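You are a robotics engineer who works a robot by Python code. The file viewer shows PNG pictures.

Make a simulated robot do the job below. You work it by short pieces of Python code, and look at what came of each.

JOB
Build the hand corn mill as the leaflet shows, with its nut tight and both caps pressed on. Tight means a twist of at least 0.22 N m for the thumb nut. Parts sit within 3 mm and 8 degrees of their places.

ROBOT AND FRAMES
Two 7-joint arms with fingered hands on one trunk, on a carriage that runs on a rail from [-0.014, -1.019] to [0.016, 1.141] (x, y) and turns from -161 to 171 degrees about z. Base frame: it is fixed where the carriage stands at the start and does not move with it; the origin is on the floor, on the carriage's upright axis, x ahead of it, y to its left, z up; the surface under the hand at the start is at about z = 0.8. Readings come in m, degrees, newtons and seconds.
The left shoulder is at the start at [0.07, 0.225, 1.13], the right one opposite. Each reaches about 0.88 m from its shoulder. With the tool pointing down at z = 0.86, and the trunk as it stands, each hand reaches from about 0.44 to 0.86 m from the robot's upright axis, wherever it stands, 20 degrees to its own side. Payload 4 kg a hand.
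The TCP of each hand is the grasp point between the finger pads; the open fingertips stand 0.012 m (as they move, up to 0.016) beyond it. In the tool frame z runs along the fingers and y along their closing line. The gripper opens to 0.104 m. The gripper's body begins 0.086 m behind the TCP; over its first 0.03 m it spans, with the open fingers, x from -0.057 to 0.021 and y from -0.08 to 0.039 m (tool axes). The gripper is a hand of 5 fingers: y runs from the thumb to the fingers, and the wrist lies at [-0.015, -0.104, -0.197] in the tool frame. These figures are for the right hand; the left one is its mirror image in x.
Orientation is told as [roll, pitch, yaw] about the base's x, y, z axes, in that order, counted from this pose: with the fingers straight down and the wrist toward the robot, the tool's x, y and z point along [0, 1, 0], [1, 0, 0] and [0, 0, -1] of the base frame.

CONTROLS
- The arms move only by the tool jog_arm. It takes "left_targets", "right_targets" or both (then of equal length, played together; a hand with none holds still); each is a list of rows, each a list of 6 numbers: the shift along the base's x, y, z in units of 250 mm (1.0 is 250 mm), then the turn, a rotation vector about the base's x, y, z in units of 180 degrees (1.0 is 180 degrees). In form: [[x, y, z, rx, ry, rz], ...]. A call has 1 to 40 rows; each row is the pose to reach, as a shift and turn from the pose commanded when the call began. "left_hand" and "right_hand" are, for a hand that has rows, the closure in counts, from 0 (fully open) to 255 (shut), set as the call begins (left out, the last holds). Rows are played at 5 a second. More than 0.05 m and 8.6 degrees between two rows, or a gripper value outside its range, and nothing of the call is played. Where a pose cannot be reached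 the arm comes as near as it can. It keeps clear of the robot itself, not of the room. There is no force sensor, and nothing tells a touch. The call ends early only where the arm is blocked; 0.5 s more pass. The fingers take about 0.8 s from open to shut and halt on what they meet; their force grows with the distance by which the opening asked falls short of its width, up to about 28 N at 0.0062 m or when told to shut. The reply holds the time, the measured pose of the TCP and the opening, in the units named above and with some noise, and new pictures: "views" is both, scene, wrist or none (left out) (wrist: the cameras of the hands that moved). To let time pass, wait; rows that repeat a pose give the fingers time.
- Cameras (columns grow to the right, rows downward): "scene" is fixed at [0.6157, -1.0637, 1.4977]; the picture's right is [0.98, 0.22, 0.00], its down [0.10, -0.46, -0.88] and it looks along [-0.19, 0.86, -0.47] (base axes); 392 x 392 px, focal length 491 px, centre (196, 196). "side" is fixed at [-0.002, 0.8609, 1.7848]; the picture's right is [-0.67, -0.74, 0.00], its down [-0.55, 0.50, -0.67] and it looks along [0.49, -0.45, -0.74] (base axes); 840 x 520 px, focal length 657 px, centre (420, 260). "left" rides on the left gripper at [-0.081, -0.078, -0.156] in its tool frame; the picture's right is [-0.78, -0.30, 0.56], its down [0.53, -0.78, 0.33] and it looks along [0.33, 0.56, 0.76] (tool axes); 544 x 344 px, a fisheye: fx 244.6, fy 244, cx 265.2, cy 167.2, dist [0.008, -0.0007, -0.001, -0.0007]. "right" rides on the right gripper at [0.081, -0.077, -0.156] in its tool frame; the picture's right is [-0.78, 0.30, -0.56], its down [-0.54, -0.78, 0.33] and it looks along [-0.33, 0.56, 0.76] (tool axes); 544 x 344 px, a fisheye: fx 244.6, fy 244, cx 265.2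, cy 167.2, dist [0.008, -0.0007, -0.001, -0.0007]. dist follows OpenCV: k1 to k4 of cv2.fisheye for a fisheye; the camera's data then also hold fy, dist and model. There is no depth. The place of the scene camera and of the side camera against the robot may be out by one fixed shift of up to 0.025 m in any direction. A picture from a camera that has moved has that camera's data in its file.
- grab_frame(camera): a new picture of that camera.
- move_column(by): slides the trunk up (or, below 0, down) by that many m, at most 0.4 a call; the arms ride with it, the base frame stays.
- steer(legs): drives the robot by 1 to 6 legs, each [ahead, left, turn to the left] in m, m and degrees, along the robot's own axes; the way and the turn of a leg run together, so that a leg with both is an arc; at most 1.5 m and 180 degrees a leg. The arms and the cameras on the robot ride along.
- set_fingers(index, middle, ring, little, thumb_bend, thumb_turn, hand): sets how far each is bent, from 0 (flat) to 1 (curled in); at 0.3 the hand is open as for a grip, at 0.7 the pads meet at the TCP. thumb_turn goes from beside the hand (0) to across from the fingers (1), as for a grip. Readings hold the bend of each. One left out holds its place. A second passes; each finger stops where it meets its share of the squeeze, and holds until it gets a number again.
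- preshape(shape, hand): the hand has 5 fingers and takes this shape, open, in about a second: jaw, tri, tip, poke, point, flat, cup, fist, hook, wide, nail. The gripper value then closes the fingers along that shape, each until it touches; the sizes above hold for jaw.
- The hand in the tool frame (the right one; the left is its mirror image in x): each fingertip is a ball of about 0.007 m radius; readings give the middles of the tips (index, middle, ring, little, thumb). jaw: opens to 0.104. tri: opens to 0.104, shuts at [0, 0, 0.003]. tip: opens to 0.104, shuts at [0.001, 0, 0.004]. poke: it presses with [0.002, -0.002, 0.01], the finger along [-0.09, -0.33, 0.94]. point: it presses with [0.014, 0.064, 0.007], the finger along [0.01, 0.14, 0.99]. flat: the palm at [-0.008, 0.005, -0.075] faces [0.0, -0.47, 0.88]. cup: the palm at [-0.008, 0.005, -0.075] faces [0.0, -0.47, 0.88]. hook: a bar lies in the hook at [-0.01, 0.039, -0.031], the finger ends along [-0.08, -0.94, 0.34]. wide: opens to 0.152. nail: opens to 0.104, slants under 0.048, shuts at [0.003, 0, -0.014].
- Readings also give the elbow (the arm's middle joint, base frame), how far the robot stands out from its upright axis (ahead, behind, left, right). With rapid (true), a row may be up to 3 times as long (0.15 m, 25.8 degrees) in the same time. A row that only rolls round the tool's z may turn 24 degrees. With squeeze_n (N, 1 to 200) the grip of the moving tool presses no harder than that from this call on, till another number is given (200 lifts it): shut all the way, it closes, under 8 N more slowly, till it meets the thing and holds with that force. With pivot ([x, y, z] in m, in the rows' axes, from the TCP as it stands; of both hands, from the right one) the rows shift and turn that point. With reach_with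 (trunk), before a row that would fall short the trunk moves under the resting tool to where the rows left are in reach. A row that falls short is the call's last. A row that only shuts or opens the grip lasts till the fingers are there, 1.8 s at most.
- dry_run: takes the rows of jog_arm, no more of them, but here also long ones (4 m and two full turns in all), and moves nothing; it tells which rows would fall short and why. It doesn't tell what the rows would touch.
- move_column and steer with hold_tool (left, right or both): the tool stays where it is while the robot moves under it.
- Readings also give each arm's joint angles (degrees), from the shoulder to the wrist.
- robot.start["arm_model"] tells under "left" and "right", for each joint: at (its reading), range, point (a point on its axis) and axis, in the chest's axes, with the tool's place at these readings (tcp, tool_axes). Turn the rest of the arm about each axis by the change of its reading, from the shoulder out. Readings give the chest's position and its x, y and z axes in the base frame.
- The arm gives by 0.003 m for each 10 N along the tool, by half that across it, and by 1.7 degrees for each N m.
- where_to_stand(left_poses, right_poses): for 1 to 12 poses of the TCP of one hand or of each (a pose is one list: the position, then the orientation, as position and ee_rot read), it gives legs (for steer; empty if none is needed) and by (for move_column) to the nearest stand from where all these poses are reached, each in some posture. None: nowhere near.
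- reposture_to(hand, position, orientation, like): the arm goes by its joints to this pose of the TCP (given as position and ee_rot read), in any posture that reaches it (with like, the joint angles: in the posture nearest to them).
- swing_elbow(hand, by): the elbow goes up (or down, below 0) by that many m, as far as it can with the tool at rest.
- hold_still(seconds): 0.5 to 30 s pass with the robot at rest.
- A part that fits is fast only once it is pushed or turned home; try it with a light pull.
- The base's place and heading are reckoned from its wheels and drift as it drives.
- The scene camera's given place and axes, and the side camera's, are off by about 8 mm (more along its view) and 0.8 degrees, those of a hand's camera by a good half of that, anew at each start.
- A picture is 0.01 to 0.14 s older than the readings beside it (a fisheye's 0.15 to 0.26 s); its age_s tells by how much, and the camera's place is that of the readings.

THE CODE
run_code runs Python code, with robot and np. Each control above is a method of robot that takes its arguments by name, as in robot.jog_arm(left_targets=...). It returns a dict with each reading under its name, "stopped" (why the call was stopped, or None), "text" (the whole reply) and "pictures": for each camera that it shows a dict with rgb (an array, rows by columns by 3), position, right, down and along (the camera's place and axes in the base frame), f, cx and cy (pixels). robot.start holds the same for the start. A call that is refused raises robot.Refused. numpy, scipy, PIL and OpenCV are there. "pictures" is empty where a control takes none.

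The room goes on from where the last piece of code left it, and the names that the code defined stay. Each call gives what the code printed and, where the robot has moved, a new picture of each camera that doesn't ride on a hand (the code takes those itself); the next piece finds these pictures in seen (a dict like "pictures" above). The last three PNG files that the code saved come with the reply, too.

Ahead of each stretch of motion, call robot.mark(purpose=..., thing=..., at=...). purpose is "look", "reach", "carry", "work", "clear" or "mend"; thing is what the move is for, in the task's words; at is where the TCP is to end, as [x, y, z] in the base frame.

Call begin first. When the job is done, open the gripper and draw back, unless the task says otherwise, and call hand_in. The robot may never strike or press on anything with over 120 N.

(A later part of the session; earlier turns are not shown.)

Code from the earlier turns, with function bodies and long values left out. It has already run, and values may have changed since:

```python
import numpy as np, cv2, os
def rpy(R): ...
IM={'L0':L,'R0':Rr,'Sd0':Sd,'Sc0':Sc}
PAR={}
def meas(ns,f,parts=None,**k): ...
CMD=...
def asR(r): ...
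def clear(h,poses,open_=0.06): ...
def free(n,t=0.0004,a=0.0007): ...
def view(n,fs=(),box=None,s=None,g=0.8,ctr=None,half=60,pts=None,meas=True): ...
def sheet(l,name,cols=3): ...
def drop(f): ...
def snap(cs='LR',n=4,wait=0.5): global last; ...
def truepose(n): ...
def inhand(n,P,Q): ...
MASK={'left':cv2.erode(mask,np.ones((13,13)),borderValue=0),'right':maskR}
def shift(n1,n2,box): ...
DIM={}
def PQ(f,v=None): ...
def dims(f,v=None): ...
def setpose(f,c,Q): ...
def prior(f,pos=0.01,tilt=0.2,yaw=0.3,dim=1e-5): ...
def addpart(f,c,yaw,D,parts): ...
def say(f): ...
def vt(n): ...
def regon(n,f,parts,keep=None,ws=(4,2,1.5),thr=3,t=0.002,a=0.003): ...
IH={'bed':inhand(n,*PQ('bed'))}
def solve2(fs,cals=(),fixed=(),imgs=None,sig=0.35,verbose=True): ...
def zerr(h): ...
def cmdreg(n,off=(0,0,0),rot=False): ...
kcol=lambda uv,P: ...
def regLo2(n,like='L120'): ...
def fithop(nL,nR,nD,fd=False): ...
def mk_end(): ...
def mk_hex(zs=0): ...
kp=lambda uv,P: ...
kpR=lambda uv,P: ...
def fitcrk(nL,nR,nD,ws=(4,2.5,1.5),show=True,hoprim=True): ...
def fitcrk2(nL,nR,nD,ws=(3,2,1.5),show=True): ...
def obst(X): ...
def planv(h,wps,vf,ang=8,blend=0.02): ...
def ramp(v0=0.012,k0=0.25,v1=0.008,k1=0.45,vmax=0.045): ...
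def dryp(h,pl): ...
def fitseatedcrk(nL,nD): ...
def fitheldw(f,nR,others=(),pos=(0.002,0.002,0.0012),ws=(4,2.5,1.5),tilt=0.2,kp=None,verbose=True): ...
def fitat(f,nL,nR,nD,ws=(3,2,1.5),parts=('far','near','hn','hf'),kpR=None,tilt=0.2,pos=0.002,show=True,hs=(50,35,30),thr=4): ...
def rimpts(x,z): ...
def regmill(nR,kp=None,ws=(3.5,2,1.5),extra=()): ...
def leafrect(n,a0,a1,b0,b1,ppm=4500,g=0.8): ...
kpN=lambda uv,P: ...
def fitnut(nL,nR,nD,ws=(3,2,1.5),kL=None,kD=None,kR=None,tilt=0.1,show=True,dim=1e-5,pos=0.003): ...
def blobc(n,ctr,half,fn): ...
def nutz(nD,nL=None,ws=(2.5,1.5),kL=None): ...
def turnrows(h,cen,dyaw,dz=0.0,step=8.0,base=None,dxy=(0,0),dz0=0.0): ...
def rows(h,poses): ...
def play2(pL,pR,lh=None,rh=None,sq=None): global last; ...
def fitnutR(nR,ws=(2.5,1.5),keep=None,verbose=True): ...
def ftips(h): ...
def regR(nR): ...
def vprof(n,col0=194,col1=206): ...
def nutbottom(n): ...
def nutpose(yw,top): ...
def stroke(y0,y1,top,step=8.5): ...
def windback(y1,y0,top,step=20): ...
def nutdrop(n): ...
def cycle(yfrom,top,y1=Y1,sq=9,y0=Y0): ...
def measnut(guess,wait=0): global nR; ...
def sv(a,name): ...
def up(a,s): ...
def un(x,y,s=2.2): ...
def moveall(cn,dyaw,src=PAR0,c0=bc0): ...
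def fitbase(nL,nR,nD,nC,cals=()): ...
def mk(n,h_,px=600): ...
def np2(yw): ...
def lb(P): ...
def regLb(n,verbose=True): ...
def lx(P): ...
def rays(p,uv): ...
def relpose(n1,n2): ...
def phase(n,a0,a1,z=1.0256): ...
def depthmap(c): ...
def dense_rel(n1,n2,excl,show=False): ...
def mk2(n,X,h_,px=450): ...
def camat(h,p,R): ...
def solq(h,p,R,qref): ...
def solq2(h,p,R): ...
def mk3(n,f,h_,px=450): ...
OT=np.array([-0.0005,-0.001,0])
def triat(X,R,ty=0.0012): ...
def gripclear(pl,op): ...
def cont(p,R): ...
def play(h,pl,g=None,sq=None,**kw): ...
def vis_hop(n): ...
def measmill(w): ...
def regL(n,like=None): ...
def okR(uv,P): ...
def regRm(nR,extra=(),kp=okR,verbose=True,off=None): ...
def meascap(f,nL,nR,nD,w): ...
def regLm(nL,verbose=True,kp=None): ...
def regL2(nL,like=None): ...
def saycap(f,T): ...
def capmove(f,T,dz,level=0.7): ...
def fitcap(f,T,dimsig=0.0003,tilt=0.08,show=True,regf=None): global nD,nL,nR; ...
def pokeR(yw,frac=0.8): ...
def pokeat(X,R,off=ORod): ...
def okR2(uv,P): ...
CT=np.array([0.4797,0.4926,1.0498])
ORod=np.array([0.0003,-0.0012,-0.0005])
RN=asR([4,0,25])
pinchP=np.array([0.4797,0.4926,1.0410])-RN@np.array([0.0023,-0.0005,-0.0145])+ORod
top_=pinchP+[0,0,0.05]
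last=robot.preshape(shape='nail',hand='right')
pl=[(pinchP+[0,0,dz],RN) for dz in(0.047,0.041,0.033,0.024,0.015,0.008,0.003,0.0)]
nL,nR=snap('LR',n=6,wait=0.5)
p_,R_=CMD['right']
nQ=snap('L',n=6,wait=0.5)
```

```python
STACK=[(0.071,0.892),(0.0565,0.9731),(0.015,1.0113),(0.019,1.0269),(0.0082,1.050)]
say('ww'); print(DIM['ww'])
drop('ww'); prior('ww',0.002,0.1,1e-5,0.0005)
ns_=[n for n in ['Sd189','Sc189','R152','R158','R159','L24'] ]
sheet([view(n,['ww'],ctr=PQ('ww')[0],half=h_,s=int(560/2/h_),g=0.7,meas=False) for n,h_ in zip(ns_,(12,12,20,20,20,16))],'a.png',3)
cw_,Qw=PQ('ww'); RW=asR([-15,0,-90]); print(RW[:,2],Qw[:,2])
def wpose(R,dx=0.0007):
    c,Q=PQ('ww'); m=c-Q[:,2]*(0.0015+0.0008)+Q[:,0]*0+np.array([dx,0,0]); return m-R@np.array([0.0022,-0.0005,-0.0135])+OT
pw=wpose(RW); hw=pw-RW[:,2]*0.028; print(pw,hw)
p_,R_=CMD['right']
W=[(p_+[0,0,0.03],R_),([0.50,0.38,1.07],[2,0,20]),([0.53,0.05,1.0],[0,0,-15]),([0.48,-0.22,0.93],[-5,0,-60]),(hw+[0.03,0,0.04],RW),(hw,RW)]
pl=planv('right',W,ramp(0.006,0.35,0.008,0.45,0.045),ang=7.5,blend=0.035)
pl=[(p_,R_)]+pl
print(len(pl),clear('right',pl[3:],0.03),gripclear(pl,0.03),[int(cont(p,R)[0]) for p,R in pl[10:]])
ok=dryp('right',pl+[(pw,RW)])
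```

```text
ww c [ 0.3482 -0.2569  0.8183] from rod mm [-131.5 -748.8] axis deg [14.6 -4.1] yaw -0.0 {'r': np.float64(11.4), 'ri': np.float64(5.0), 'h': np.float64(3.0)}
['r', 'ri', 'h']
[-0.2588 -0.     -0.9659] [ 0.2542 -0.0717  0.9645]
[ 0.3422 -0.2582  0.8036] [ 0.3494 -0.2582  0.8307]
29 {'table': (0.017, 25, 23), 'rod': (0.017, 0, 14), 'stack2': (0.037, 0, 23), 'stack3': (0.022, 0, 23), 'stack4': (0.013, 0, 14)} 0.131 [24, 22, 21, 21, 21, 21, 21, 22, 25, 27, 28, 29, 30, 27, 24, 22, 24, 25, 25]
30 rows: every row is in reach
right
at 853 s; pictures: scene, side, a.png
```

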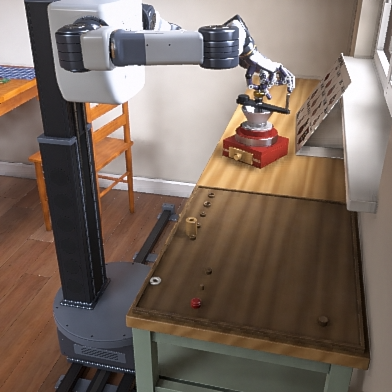

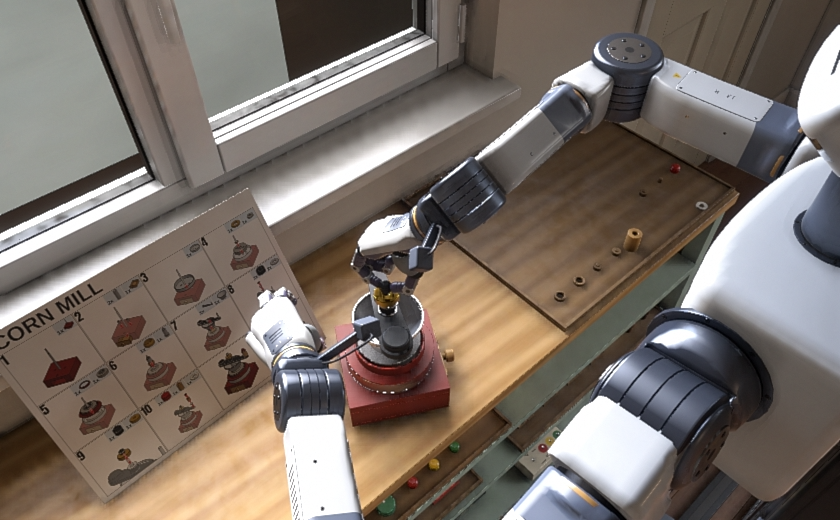

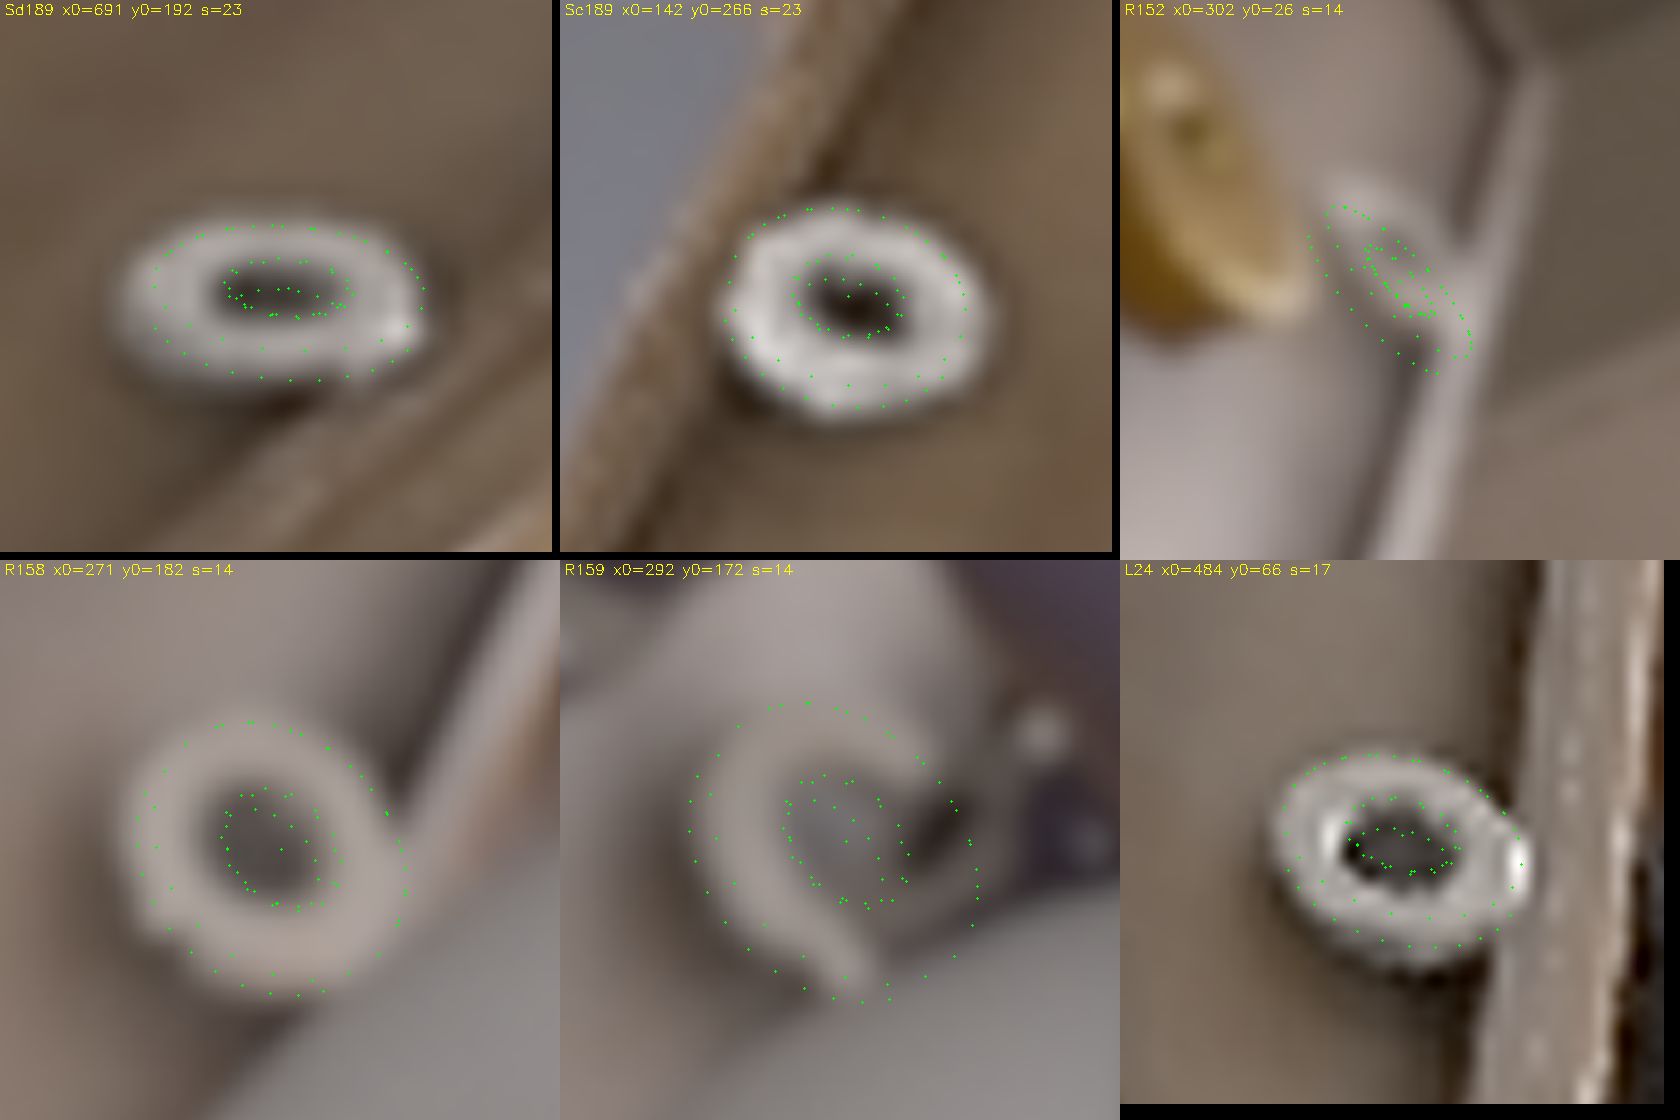

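```python
robot.mark(purpose='reach',thing='white washer',at=[float(x) for x in pw])
r=play('right',pl,g=160,sq=200)
nL,nR,nD,nCc=snap('LRDC',n=6,wait=0.5); cmdreg(nR,OT)
sheet([view(nR,['ww'],ctr=PQ('ww')[0],half=60,s=7,g=0.7,meas=False),view(nD,['ww'],ctr=PQ('ww')[0],half=35,s=12,g=0.7,meas=False),view(nCc,['ww'],ctr=PQ('ww')[0],half=35,s=12,g=0.7,meas=False)],'a.png',2)
```

```text
t 860.1 right pos [0.3507, -0.2591, 0.8281] err mm [ 1.3 -0.9 -2.6] rot [-14.8, 0.2, -89.9] open 0.0378 q [68.6, 79.9, -104.3, 105.4, -129.2, 89.2, -57.2]
L211 tcp from cam [0.5366 0.6027 0.9919] [-27.75 -23.57   3.72] minus cmd mm [ 1.3 -1.1 -1.8]
R211 tcp from cam [ 0.3507 -0.2598  0.8285] [-14.83   0.24 -89.94] minus cmd mm [ 1.3 -1.6 -2.2]
at 861 s; pictures: scene, side, a.png
```

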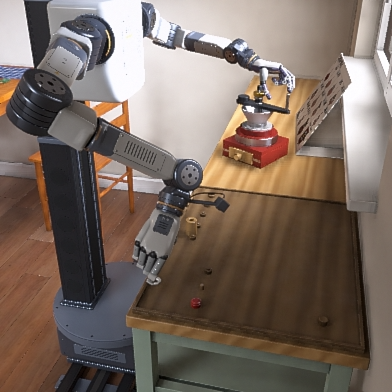

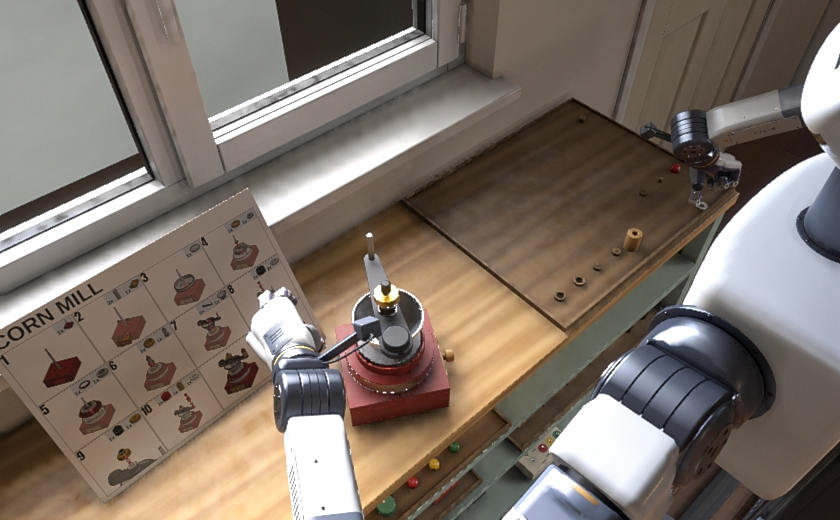

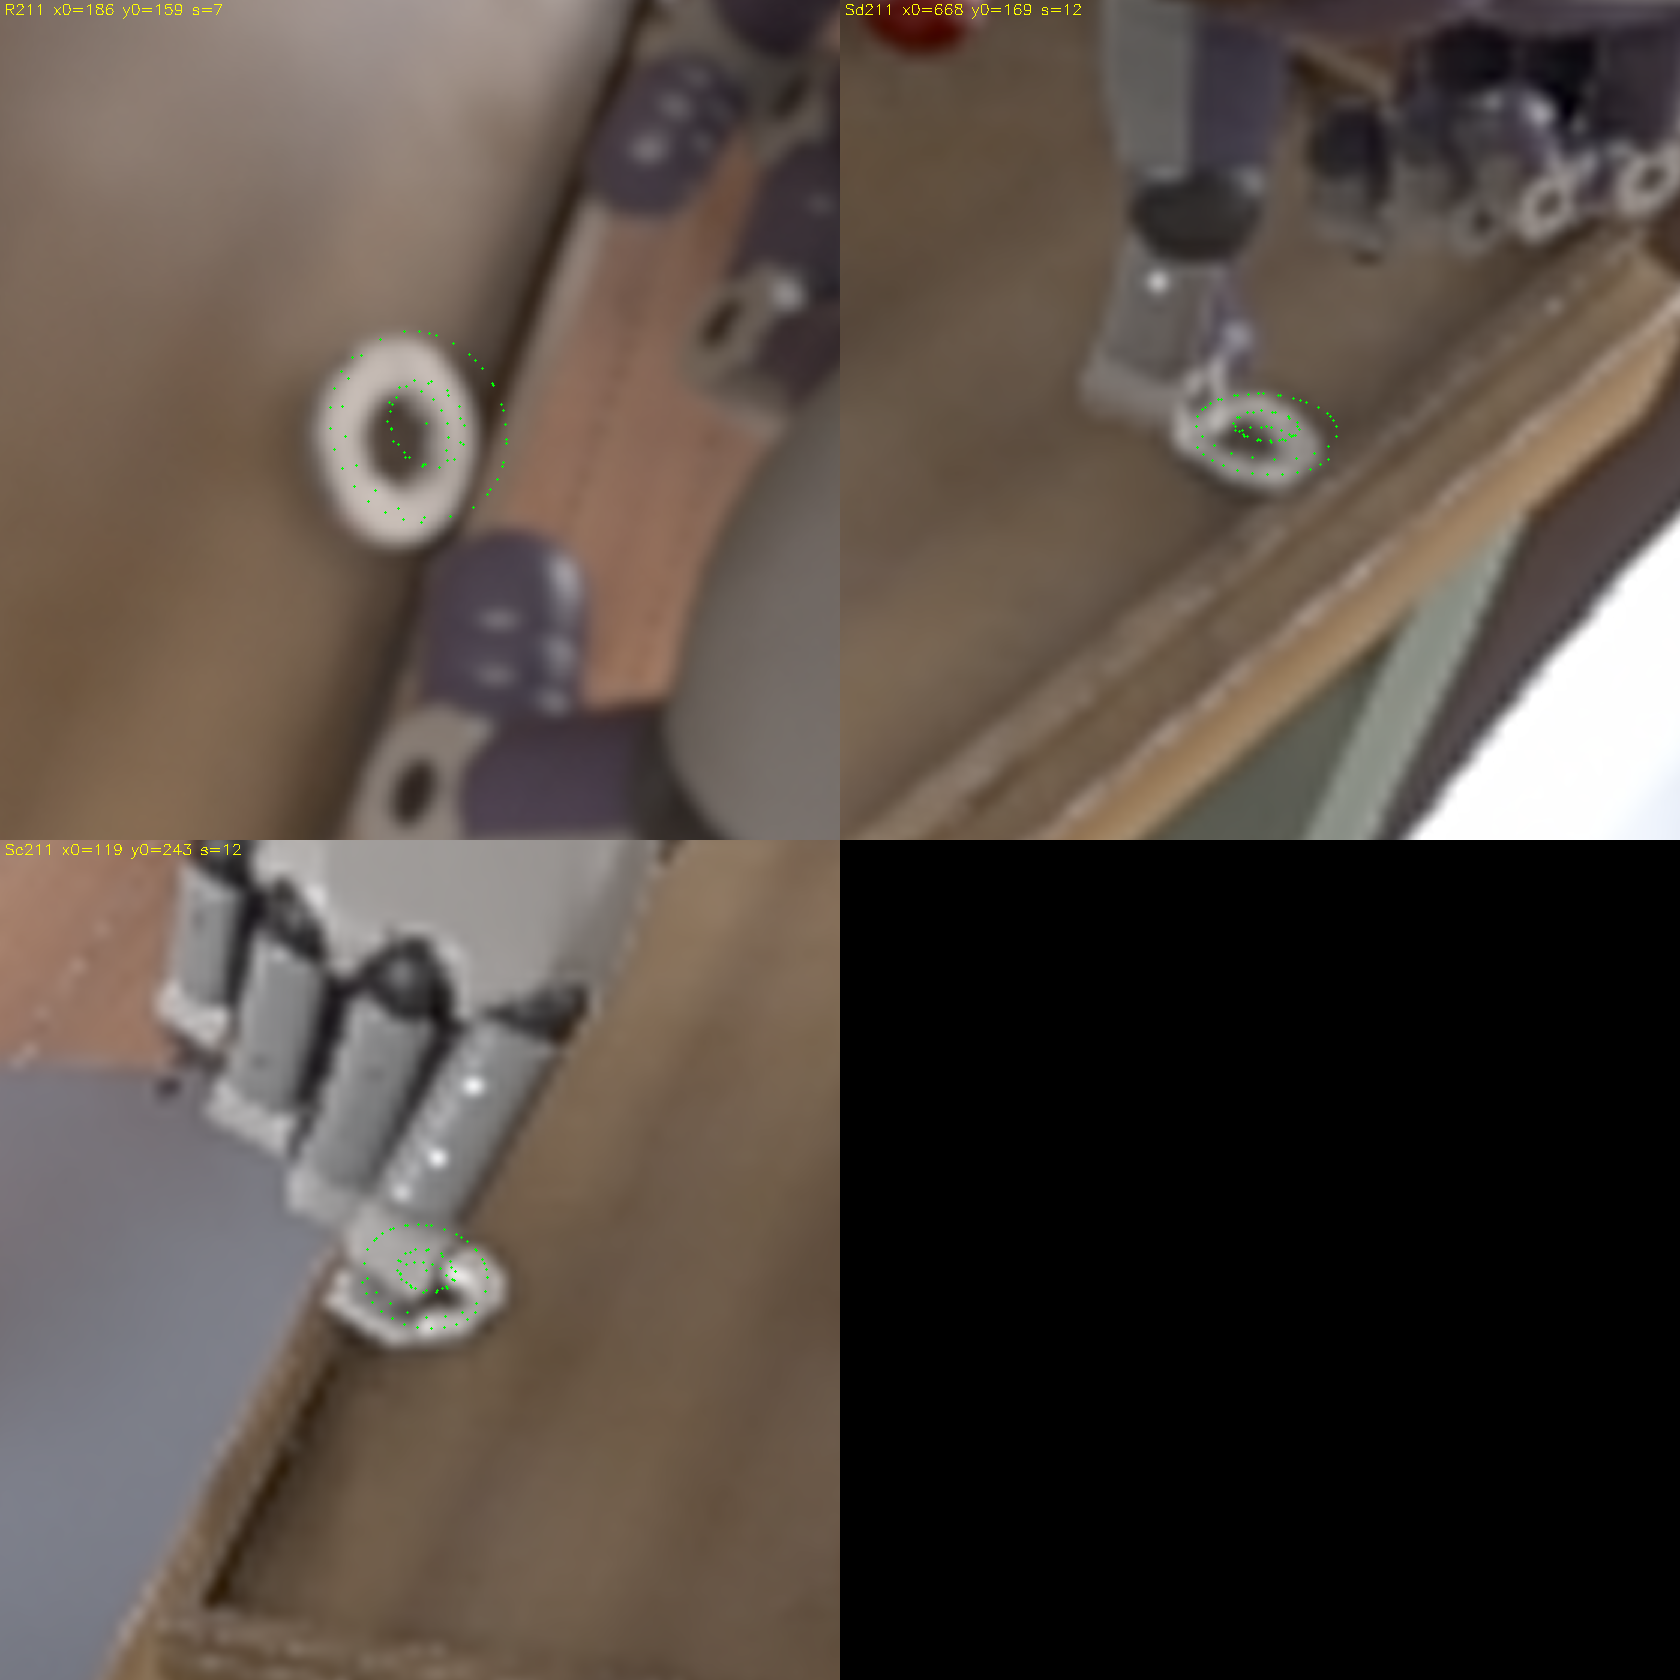

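```python
PAR['ww'][:6]=[0.3525,-0.257,0.8146,0,0,0]; prior('ww',0.003,0.15,1e-5,0.0008)
for w in(2.5,2,1.5):
    drop('ww'); meas(['Sd198','Sc198','Sd205','Sc205'],'ww',['far','near','hn'],w=w,thr=4); solve2(['ww'],verbose=(w==1.5))
say('ww'); WW0=PAR['ww'].copy()
cmdreg(nR,[-0.001,0.001,0.002]); free(nR,0.002,0.0015)
for w in(3,2,1.5):
    meas([nR],'ww',['far','near','hn'],w=w,thr=3); solve2(['ww'],[nR],verbose=(w==1.5))
say('ww'); print(nR,'cmd-true',np.round((IM[nR]['cmd'][0]-truepose(nR)[0])*1000,1))
sheet([view(nR,['ww'],ctr=PQ('ww')[0],half=30,s=10,g=0.7)]+[view(n,['ww'],ctr=PQ('ww')[0],half=12,s=25,g=0.7) for n in('Sd198','Sc198','Sd189','Sc189')],'a.png',3)
```

```text
ww [ 350.4 -256.9  814.8   36.4   26.8   -0. ] +- [ 0.1  0.1  0.3 13.6 19.2  0. ]
{('Sd198', 'ww'): (30, 0.06), ('Sc198', 'ww'): (29, 0.15), ('Sd205', 'ww'): (30, 0.07), ('Sc205', 'ww'): (30, 0.12)}
ww c [ 0.3504 -0.2569  0.8148] from rod mm [-129.3 -748.8] axis deg [ 1.5 -2.1] yaw -0.0 {'r': np.float64(11.5), 'ri': np.float64(6.2), 'h': np.float64(1.7)}
calR211 [ 0.4 -0.1  0.1  0.1  0.1  0. ] +- [1.  0.6 1.2 1.5 1.5 1.5]
ww [ 350.4 -256.9  814.6   26.3    9.8   -0. ] +- [ 0.1  0.1  0.2 11.2 14.2  0. ]
{('Sd198', 'ww'): (30, 0.08), ('Sc198', 'ww'): (29, 0.14), ('Sd205', 'ww'): (30, 0.08), ('Sc205', 'ww'): (30, 0.11), ('R211', 'ww'): (30, 0.2)}
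ww c [ 0.3504 -0.2569  0.8146] from rod mm [-129.3 -748.8] axis deg [ 0.6 -1.5] yaw -0.0 {'r': np.float64(11.7), 'ri': np.float64(6.1), 'h': np.float64(1.4)}
R211 cmd-true [-1.8  1.7  2.1]
at 861 s; pictures: a.png
```

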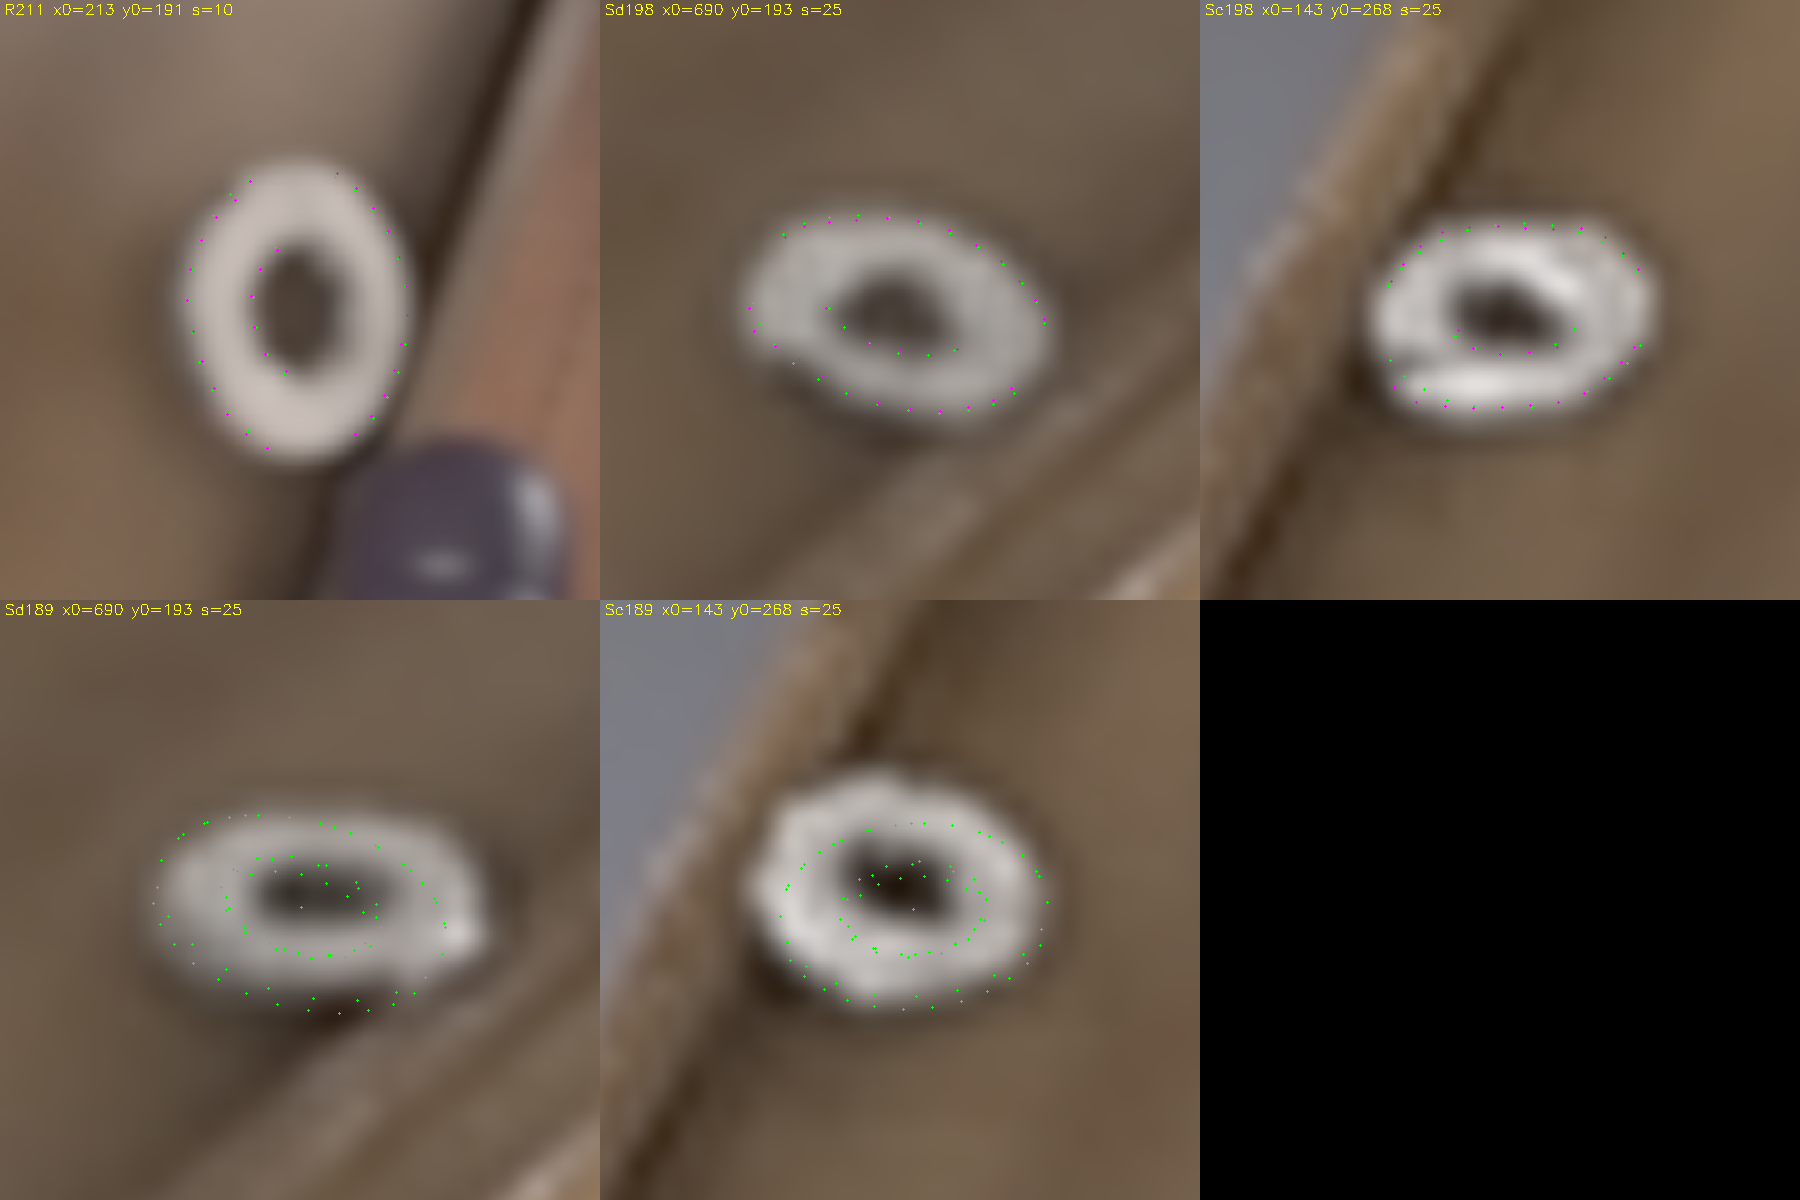

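```python
PAR['ww'][:9]=[0.3504,-0.2569,0.8142,0,0,0,0.0118,0.0061,0.0026]; drop('ww')
RW=asR([0,0,-90]); OW=np.array([-0.0018,0.0017,0.0018])
pw=np.array([0.3504,-0.2569,0.8010])-RW@np.array([0.0026,-0.0007,0])+OW; print(pw)
robot.mark(purpose='reach',thing='white washer',at=[float(x) for x in pw])
pl=planv('right',[(pw+[0,0,0.016],RW),(pw+[0,0,0.006],RW)],ramp(0.005,0.3,0.004,0.4,0.008),ang=5,blend=0.006)
r=play('right',pl,g=168)
nR,nD,nCc=snap('RDC',n=6,wait=0.5); cmdreg(nR,OW)
kw=lambda uv,P: abs(P[1]+0.2569)<0.0095
regon(nR,'ww',['far','near','hn'],ws=(3,2,1.5),t=0.0015,a=0.001,keep=kw)
print('washer in tool',np.round(inhand(nR,*PQ('ww'))[0]*1000,1),ftips('right'))
sheet([view(nR,['ww'],ctr=PQ('ww')[0],half=55,s=8,g=0.7),view(nD,['ww'],ctr=PQ('ww')[0],half=25,s=16,g=0.7,meas=False)],'a.png',2)
```

```text
[ 0.346  -0.2559  0.8028]
t 862.0 right pos [0.3473, -0.2562, 0.8092] err mm [ 1.3 -0.3  0.4] rot [0.3, 0.1, -89.8] open 0.0349 q [63.5, 85.0, -106.2, 112.0, -142.0, 77.2, -41.4]
R212 tcp from cam [ 0.3465 -0.2563  0.8082] [  0.22   0.02 -89.92] minus cmd mm [ 0.5 -0.4 -0.6]
reg R212 [ 1.9 -0.4  0.2 -0.  -0.1  0.1] cmd-true [-2.5  0.8  0.5] [  0.22   0.02 -89.91]
washer in tool [ 2.   0.2 -5.9] [[2.6, 24.9, -13.5], [-9.4, -4.4, -47.0], [1.0, -26.2, -15.8]]
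at 862 s; pictures: scene, side, a.png
```

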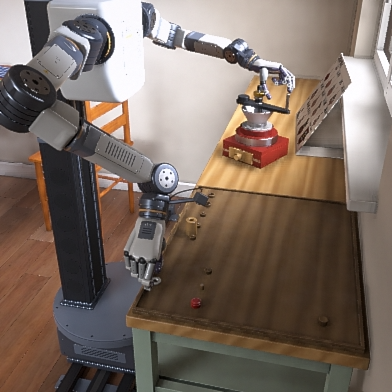

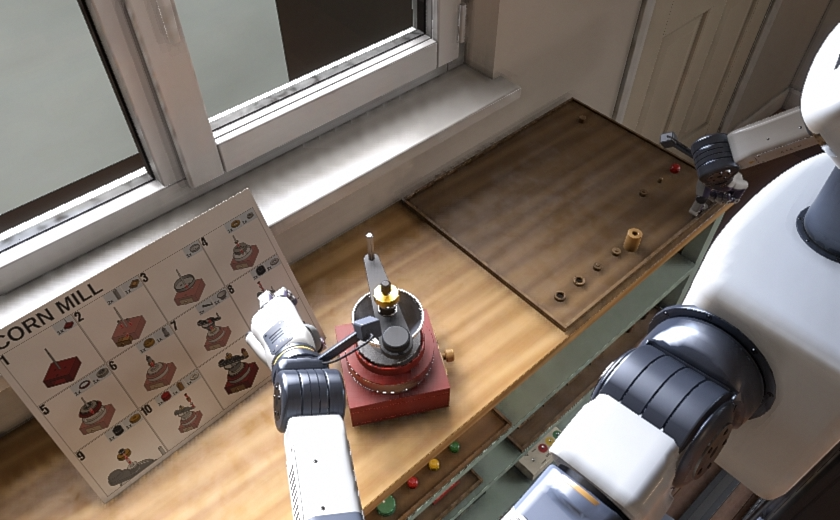

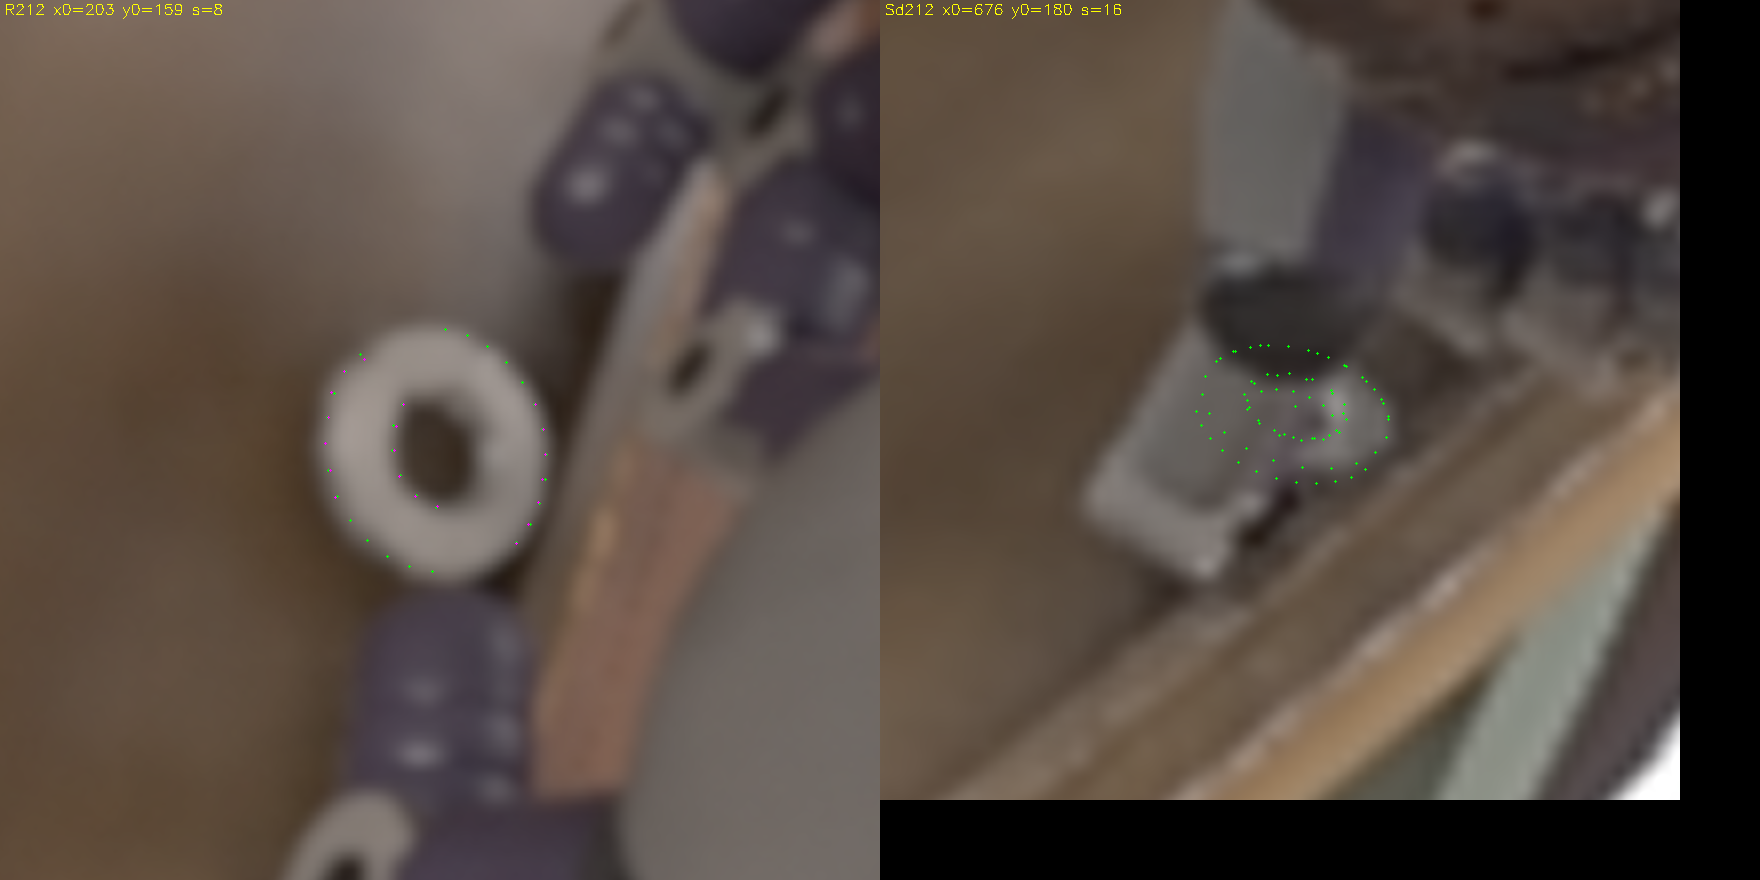

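```python
p_,R_=CMD['right']; pz=p_+[0.0001,-0.0008,-0.0089]
r=play('right',[(pz+[0,0,dz],R_) for dz in(0.0055,0.0022,0.0)]); print('zerr',round(zerr('right'),4),ftips('right'))
r=play('right',[(pz,R_)],g=255,sq=5); print(ftips('right'))
nR=snap('R',n=4,wait=0.5)[0]; print(last['right_opening'])
cmdreg(nR,[-0.0025,0.0008,-0.001])
sheet([view(nR,['ww'],ctr=PQ('ww')[0],half=45,s=10,g=0.7,meas=False)],'a.png',2)
```

```text
t 863.2 right pos [0.3473, -0.2571, 0.8012] err mm [ 1.2 -0.4  1.3] rot [0.3, 0.0, -89.8] open 0.0348 q [62.7, 84.2, -106.5, 110.9, -142.5, 76.4, -40.7]
zerr 0.0013 [[1.8, 23.3, -14.1], [-9.4, -4.4, -47.0], [1.0, -26.2, -15.8]]
t 863.9 right pos [0.3473, -0.257, 0.8008] err mm [ 1.2 -0.3  0.9] rot [0.3, 0.0, -89.8] open 0.0248 q [62.7, 84.2, -106.5, 110.9, -142.5, 76.4, -40.7]
[[3.3, 16.6, -14.5], [-9.4, -4.4, -47.0], [1.8, -19.9, -15.4]]
R213 tcp from cam [ 0.3455 -0.258   0.8017] [  0.24  -0.03 -90.  ] minus cmd mm [-0.6 -1.3  1.8]
0.0204
at 864 s; pictures: scene, side, a.png
```

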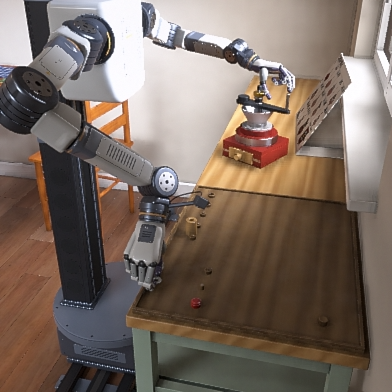

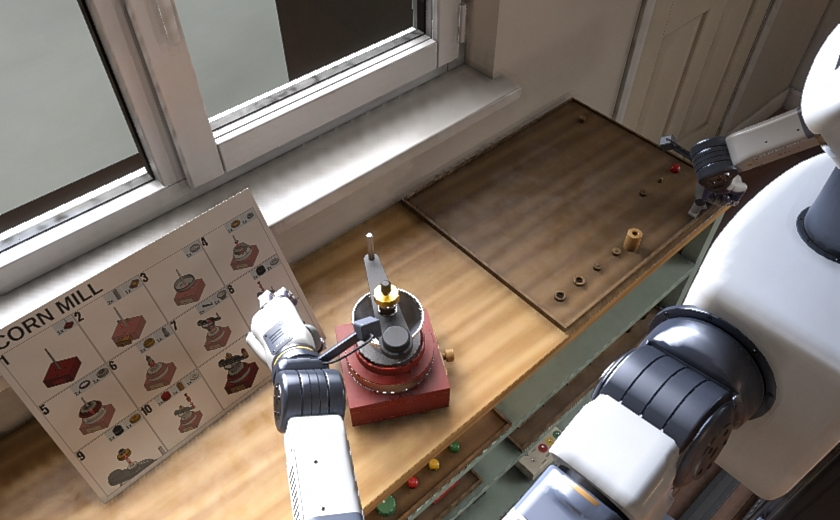

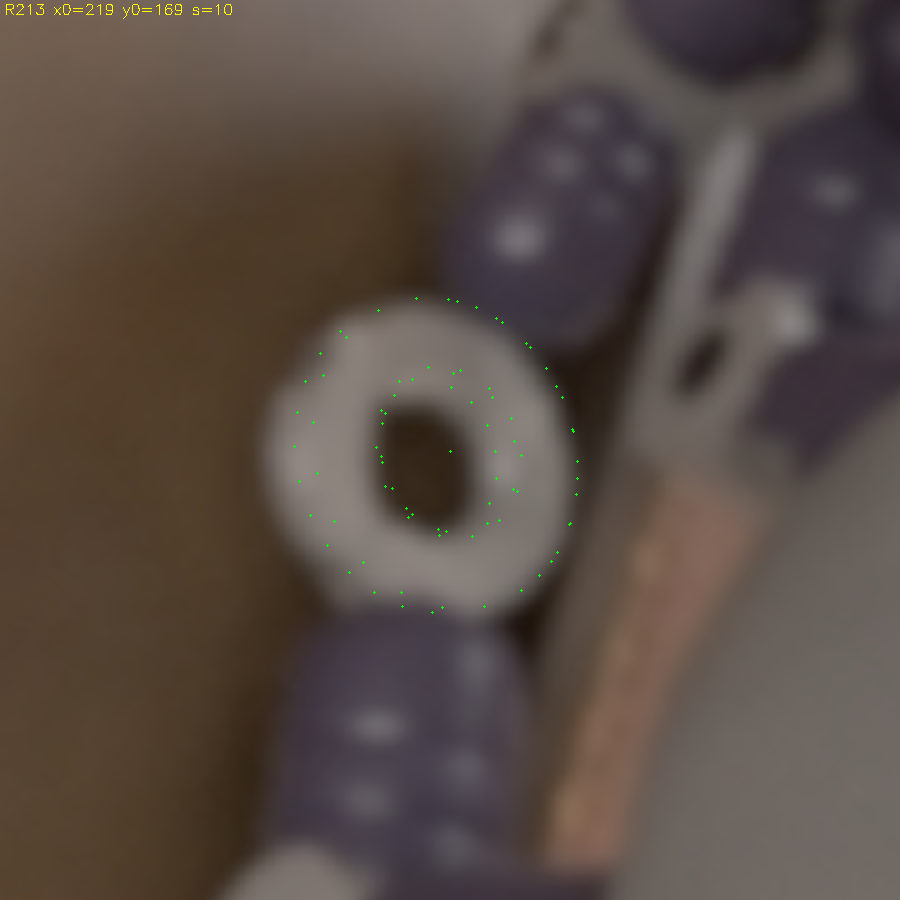

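```python
p_,R_=CMD['right']; PINT=PQ('pinm')[0].copy()
robot.mark(purpose='carry',thing='white washer',at=[float(PINT[0]),float(PINT[1]),0.98])
r=play('right',[(p_+[dx,0,dz],R_) for dx,dz in((0.0003,0.004),(0.0012,0.011),(0.003,0.019),(0.005,0.026))]); print(ftips('right'))
nR,nD,nCc=snap('RDC',n=6,wait=0.5); cmdreg(nR,[-0.002,0.0008,0.0005]); print(last['right_opening'])
p,R=truepose(nR); setpose('ww',p+R@np.array([0.003,-0.001,-0.0155]),np.eye(3)); prior('ww',[0.002,0.002,0.0007],0.2,1e-5,[0.0004,0.0004,0.0003])
def notips(f): 
    c,Q=PQ(f); ya=CMD['right'][1][:,1]; return lambda uv,P: abs((P-c)@ya)<0.75*dims(f)['r']
for w in(3,2,1.5):
    drop('ww'); meas([nR],'ww',['far','near','hn'],w=w,thr=3,keep=notips('ww')); solve2(['ww'],verbose=(w==1.5))
say('ww'); IH['ww']=inhand(nR,*PQ('ww')); print('in hand',np.round(IH['ww'][0]*1000,1),'axis',np.round(np.degrees(IH['ww'][1][:2,2]),1))
sheet([view(nR,['ww'],ctr=PQ('ww')[0],half=45,s=10,g=0.7)],'a.png',2)
```

```text
t 865.6 right pos [0.3516, -0.2577, 0.8256] err mm [ 0.5 -1.  -0.3] rot [0.2, 0.1, -89.8] open 0.0164 q [64.6, 86.3, -104.2, 113.3, -140.6, 79.0, -43.8]
[[2.9, 11.9, -13.3], [-9.1, -3.9, -53.6], [2.9, -21.5, -13.4]]
R214 tcp from cam [ 0.351  -0.2571  0.8247] [  0.25   0.05 -89.93] minus cmd mm [-0.1 -0.4 -1.2]
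0.0164
ww [ 357.5 -254.9  840.9 -325.5  153.2   -0. ] +- [  0.4   0.5   0.7 115.1  82.4   0. ]
{('R214', 'ww'): (16, 0.25)}
ww c [ 0.3575 -0.2549  0.8409] from rod mm [-122.1 -746.8] axis deg [ 8.6 18.2] yaw -0.0 {'r': np.float64(12.1), 'ri': np.float64(6.4), 'h': np.float64(2.6)}
in hand [  4.5  -2.6 -15.4] axis [  8.8 -18.3]
at 866 s; pictures: scene, side, a.png
```

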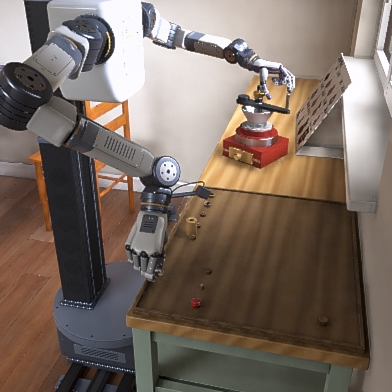

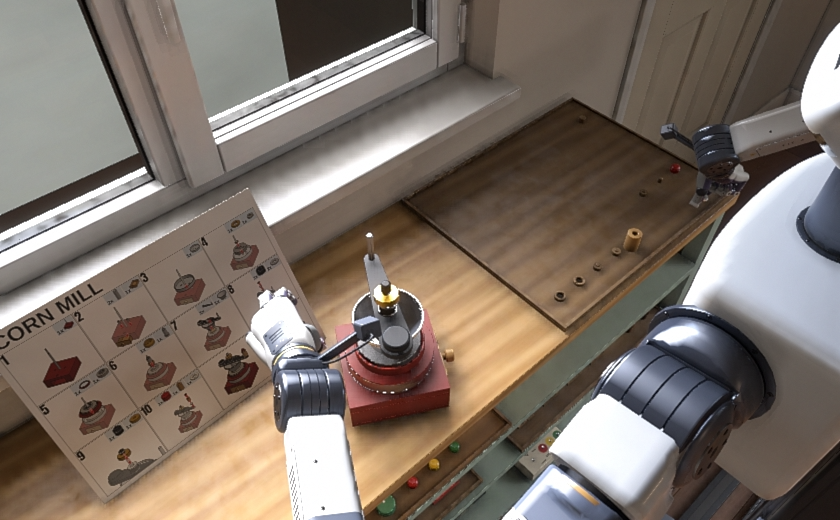

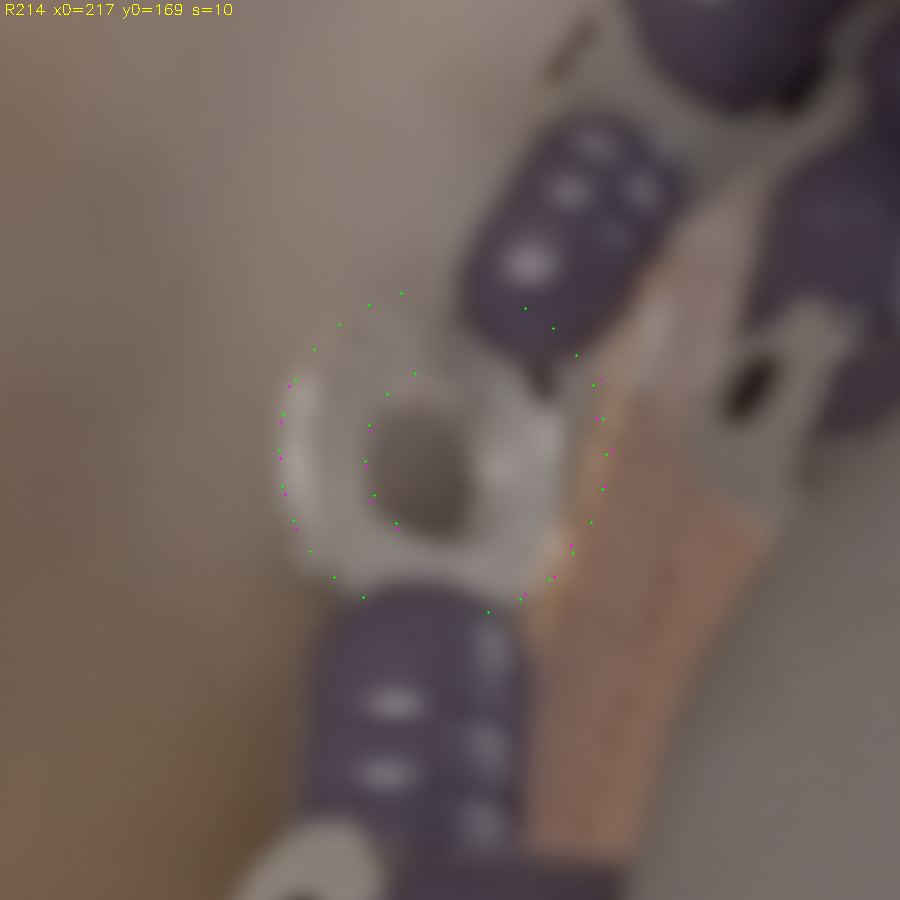

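```python
regL2('L211')
addpart('pinm',[0.5752,0.4448,1.0432],0,{'r':0.005,'h':0.053},{'sil':('sil','0,0,-0.003,-h+0.005,r',10),'far':('far','0,0,-0.0003,r-0.0006',6,50),'cc':('pt','0,0,0'),'foot':('near','0,0,-h,r',6,60),'bc':('pt','0,0,-h')})
prior('pinm',0.003,0.03,1e-5,[0.0003,0.002])
for w in(1.5,1.2,1.2):
    drop('pinm'); meas(['L183','L188','L189','L211'],'pinm',['sil','far','foot'],w=w,thr=3); meas(['Sd189','Sd211'],'pinm',['sil','far','foot'],w=w,thr=3); meas(['Sc189','Sc211'],'pinm',['sil'],w=w,thr=3); solve2(['pinm'],verbose=(w==1.2))
say('pinm'); c,Q=PQ('pinm'); PINT=c.copy(); PINB=c+Q@[0,0,-dims('pinm')['h']]; print(PINT,PINB)
sheet([view(n,['pinm'],ctr=(PINT+PINB)/2,half=h_,s=int(600/2/h_),g=0.7) for n,h_ in(('L211',35),('L188',30),('L183',30),('Sd211',22),('Sc211',14))],'a.png',3)
```

```text
L211 moved [ 0.1   0.36  0.12  0.42  0.82 -0.52] 5
pinm [ 575.2  444.6 1041.9    9.5   21.1    0. ] +- [0.2 0.1 0.1 3.6 5.6 0. ]
{('L183', 'pinm'): (30, 0.21), ('L188', 'pinm'): (32, 0.12), ('L189', 'pinm'): (32, 0.13), ('L211', 'pinm'): (32, 0.13), ('Sd189', 'pinm'): (32, 0.17), ('Sd211', 'pinm'): (31, 0.2), ('Sc189', 'pinm'): (20, 0.17), ('Sc211', 'pinm'): (20, 0.18)}
pinm [ 575.3  444.6 1041.9    9.7   22.1    0. ] +- [0.2 0.1 0.1 3.6 5.6 0. ]
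{('L183', 'pinm'): (30, 0.22), ('L188', 'pinm'): (32, 0.14), ('L189', 'pinm'): (32, 0.13), ('L211', 'pinm'): (32, 0.14), ('Sd189', 'pinm'): (32, 0.17), ('Sd211', 'pinm'): (31, 0.19), ('Sc189', 'pinm'): (20, 0.17), ('Sc211', 'pinm'): (20, 0.18)}
pinm c [0.5753 0.4446 1.0419] from rod mm [ 95.6 -47.3] axis deg [ 1.3 -0.6] yaw 0.0 {'r': np.float64(5.0), 'h': np.float64(52.1)}
[0.5753 0.4446 1.0419] [0.5741 0.4451 0.9898]
at 866 s; pictures: a.png
```

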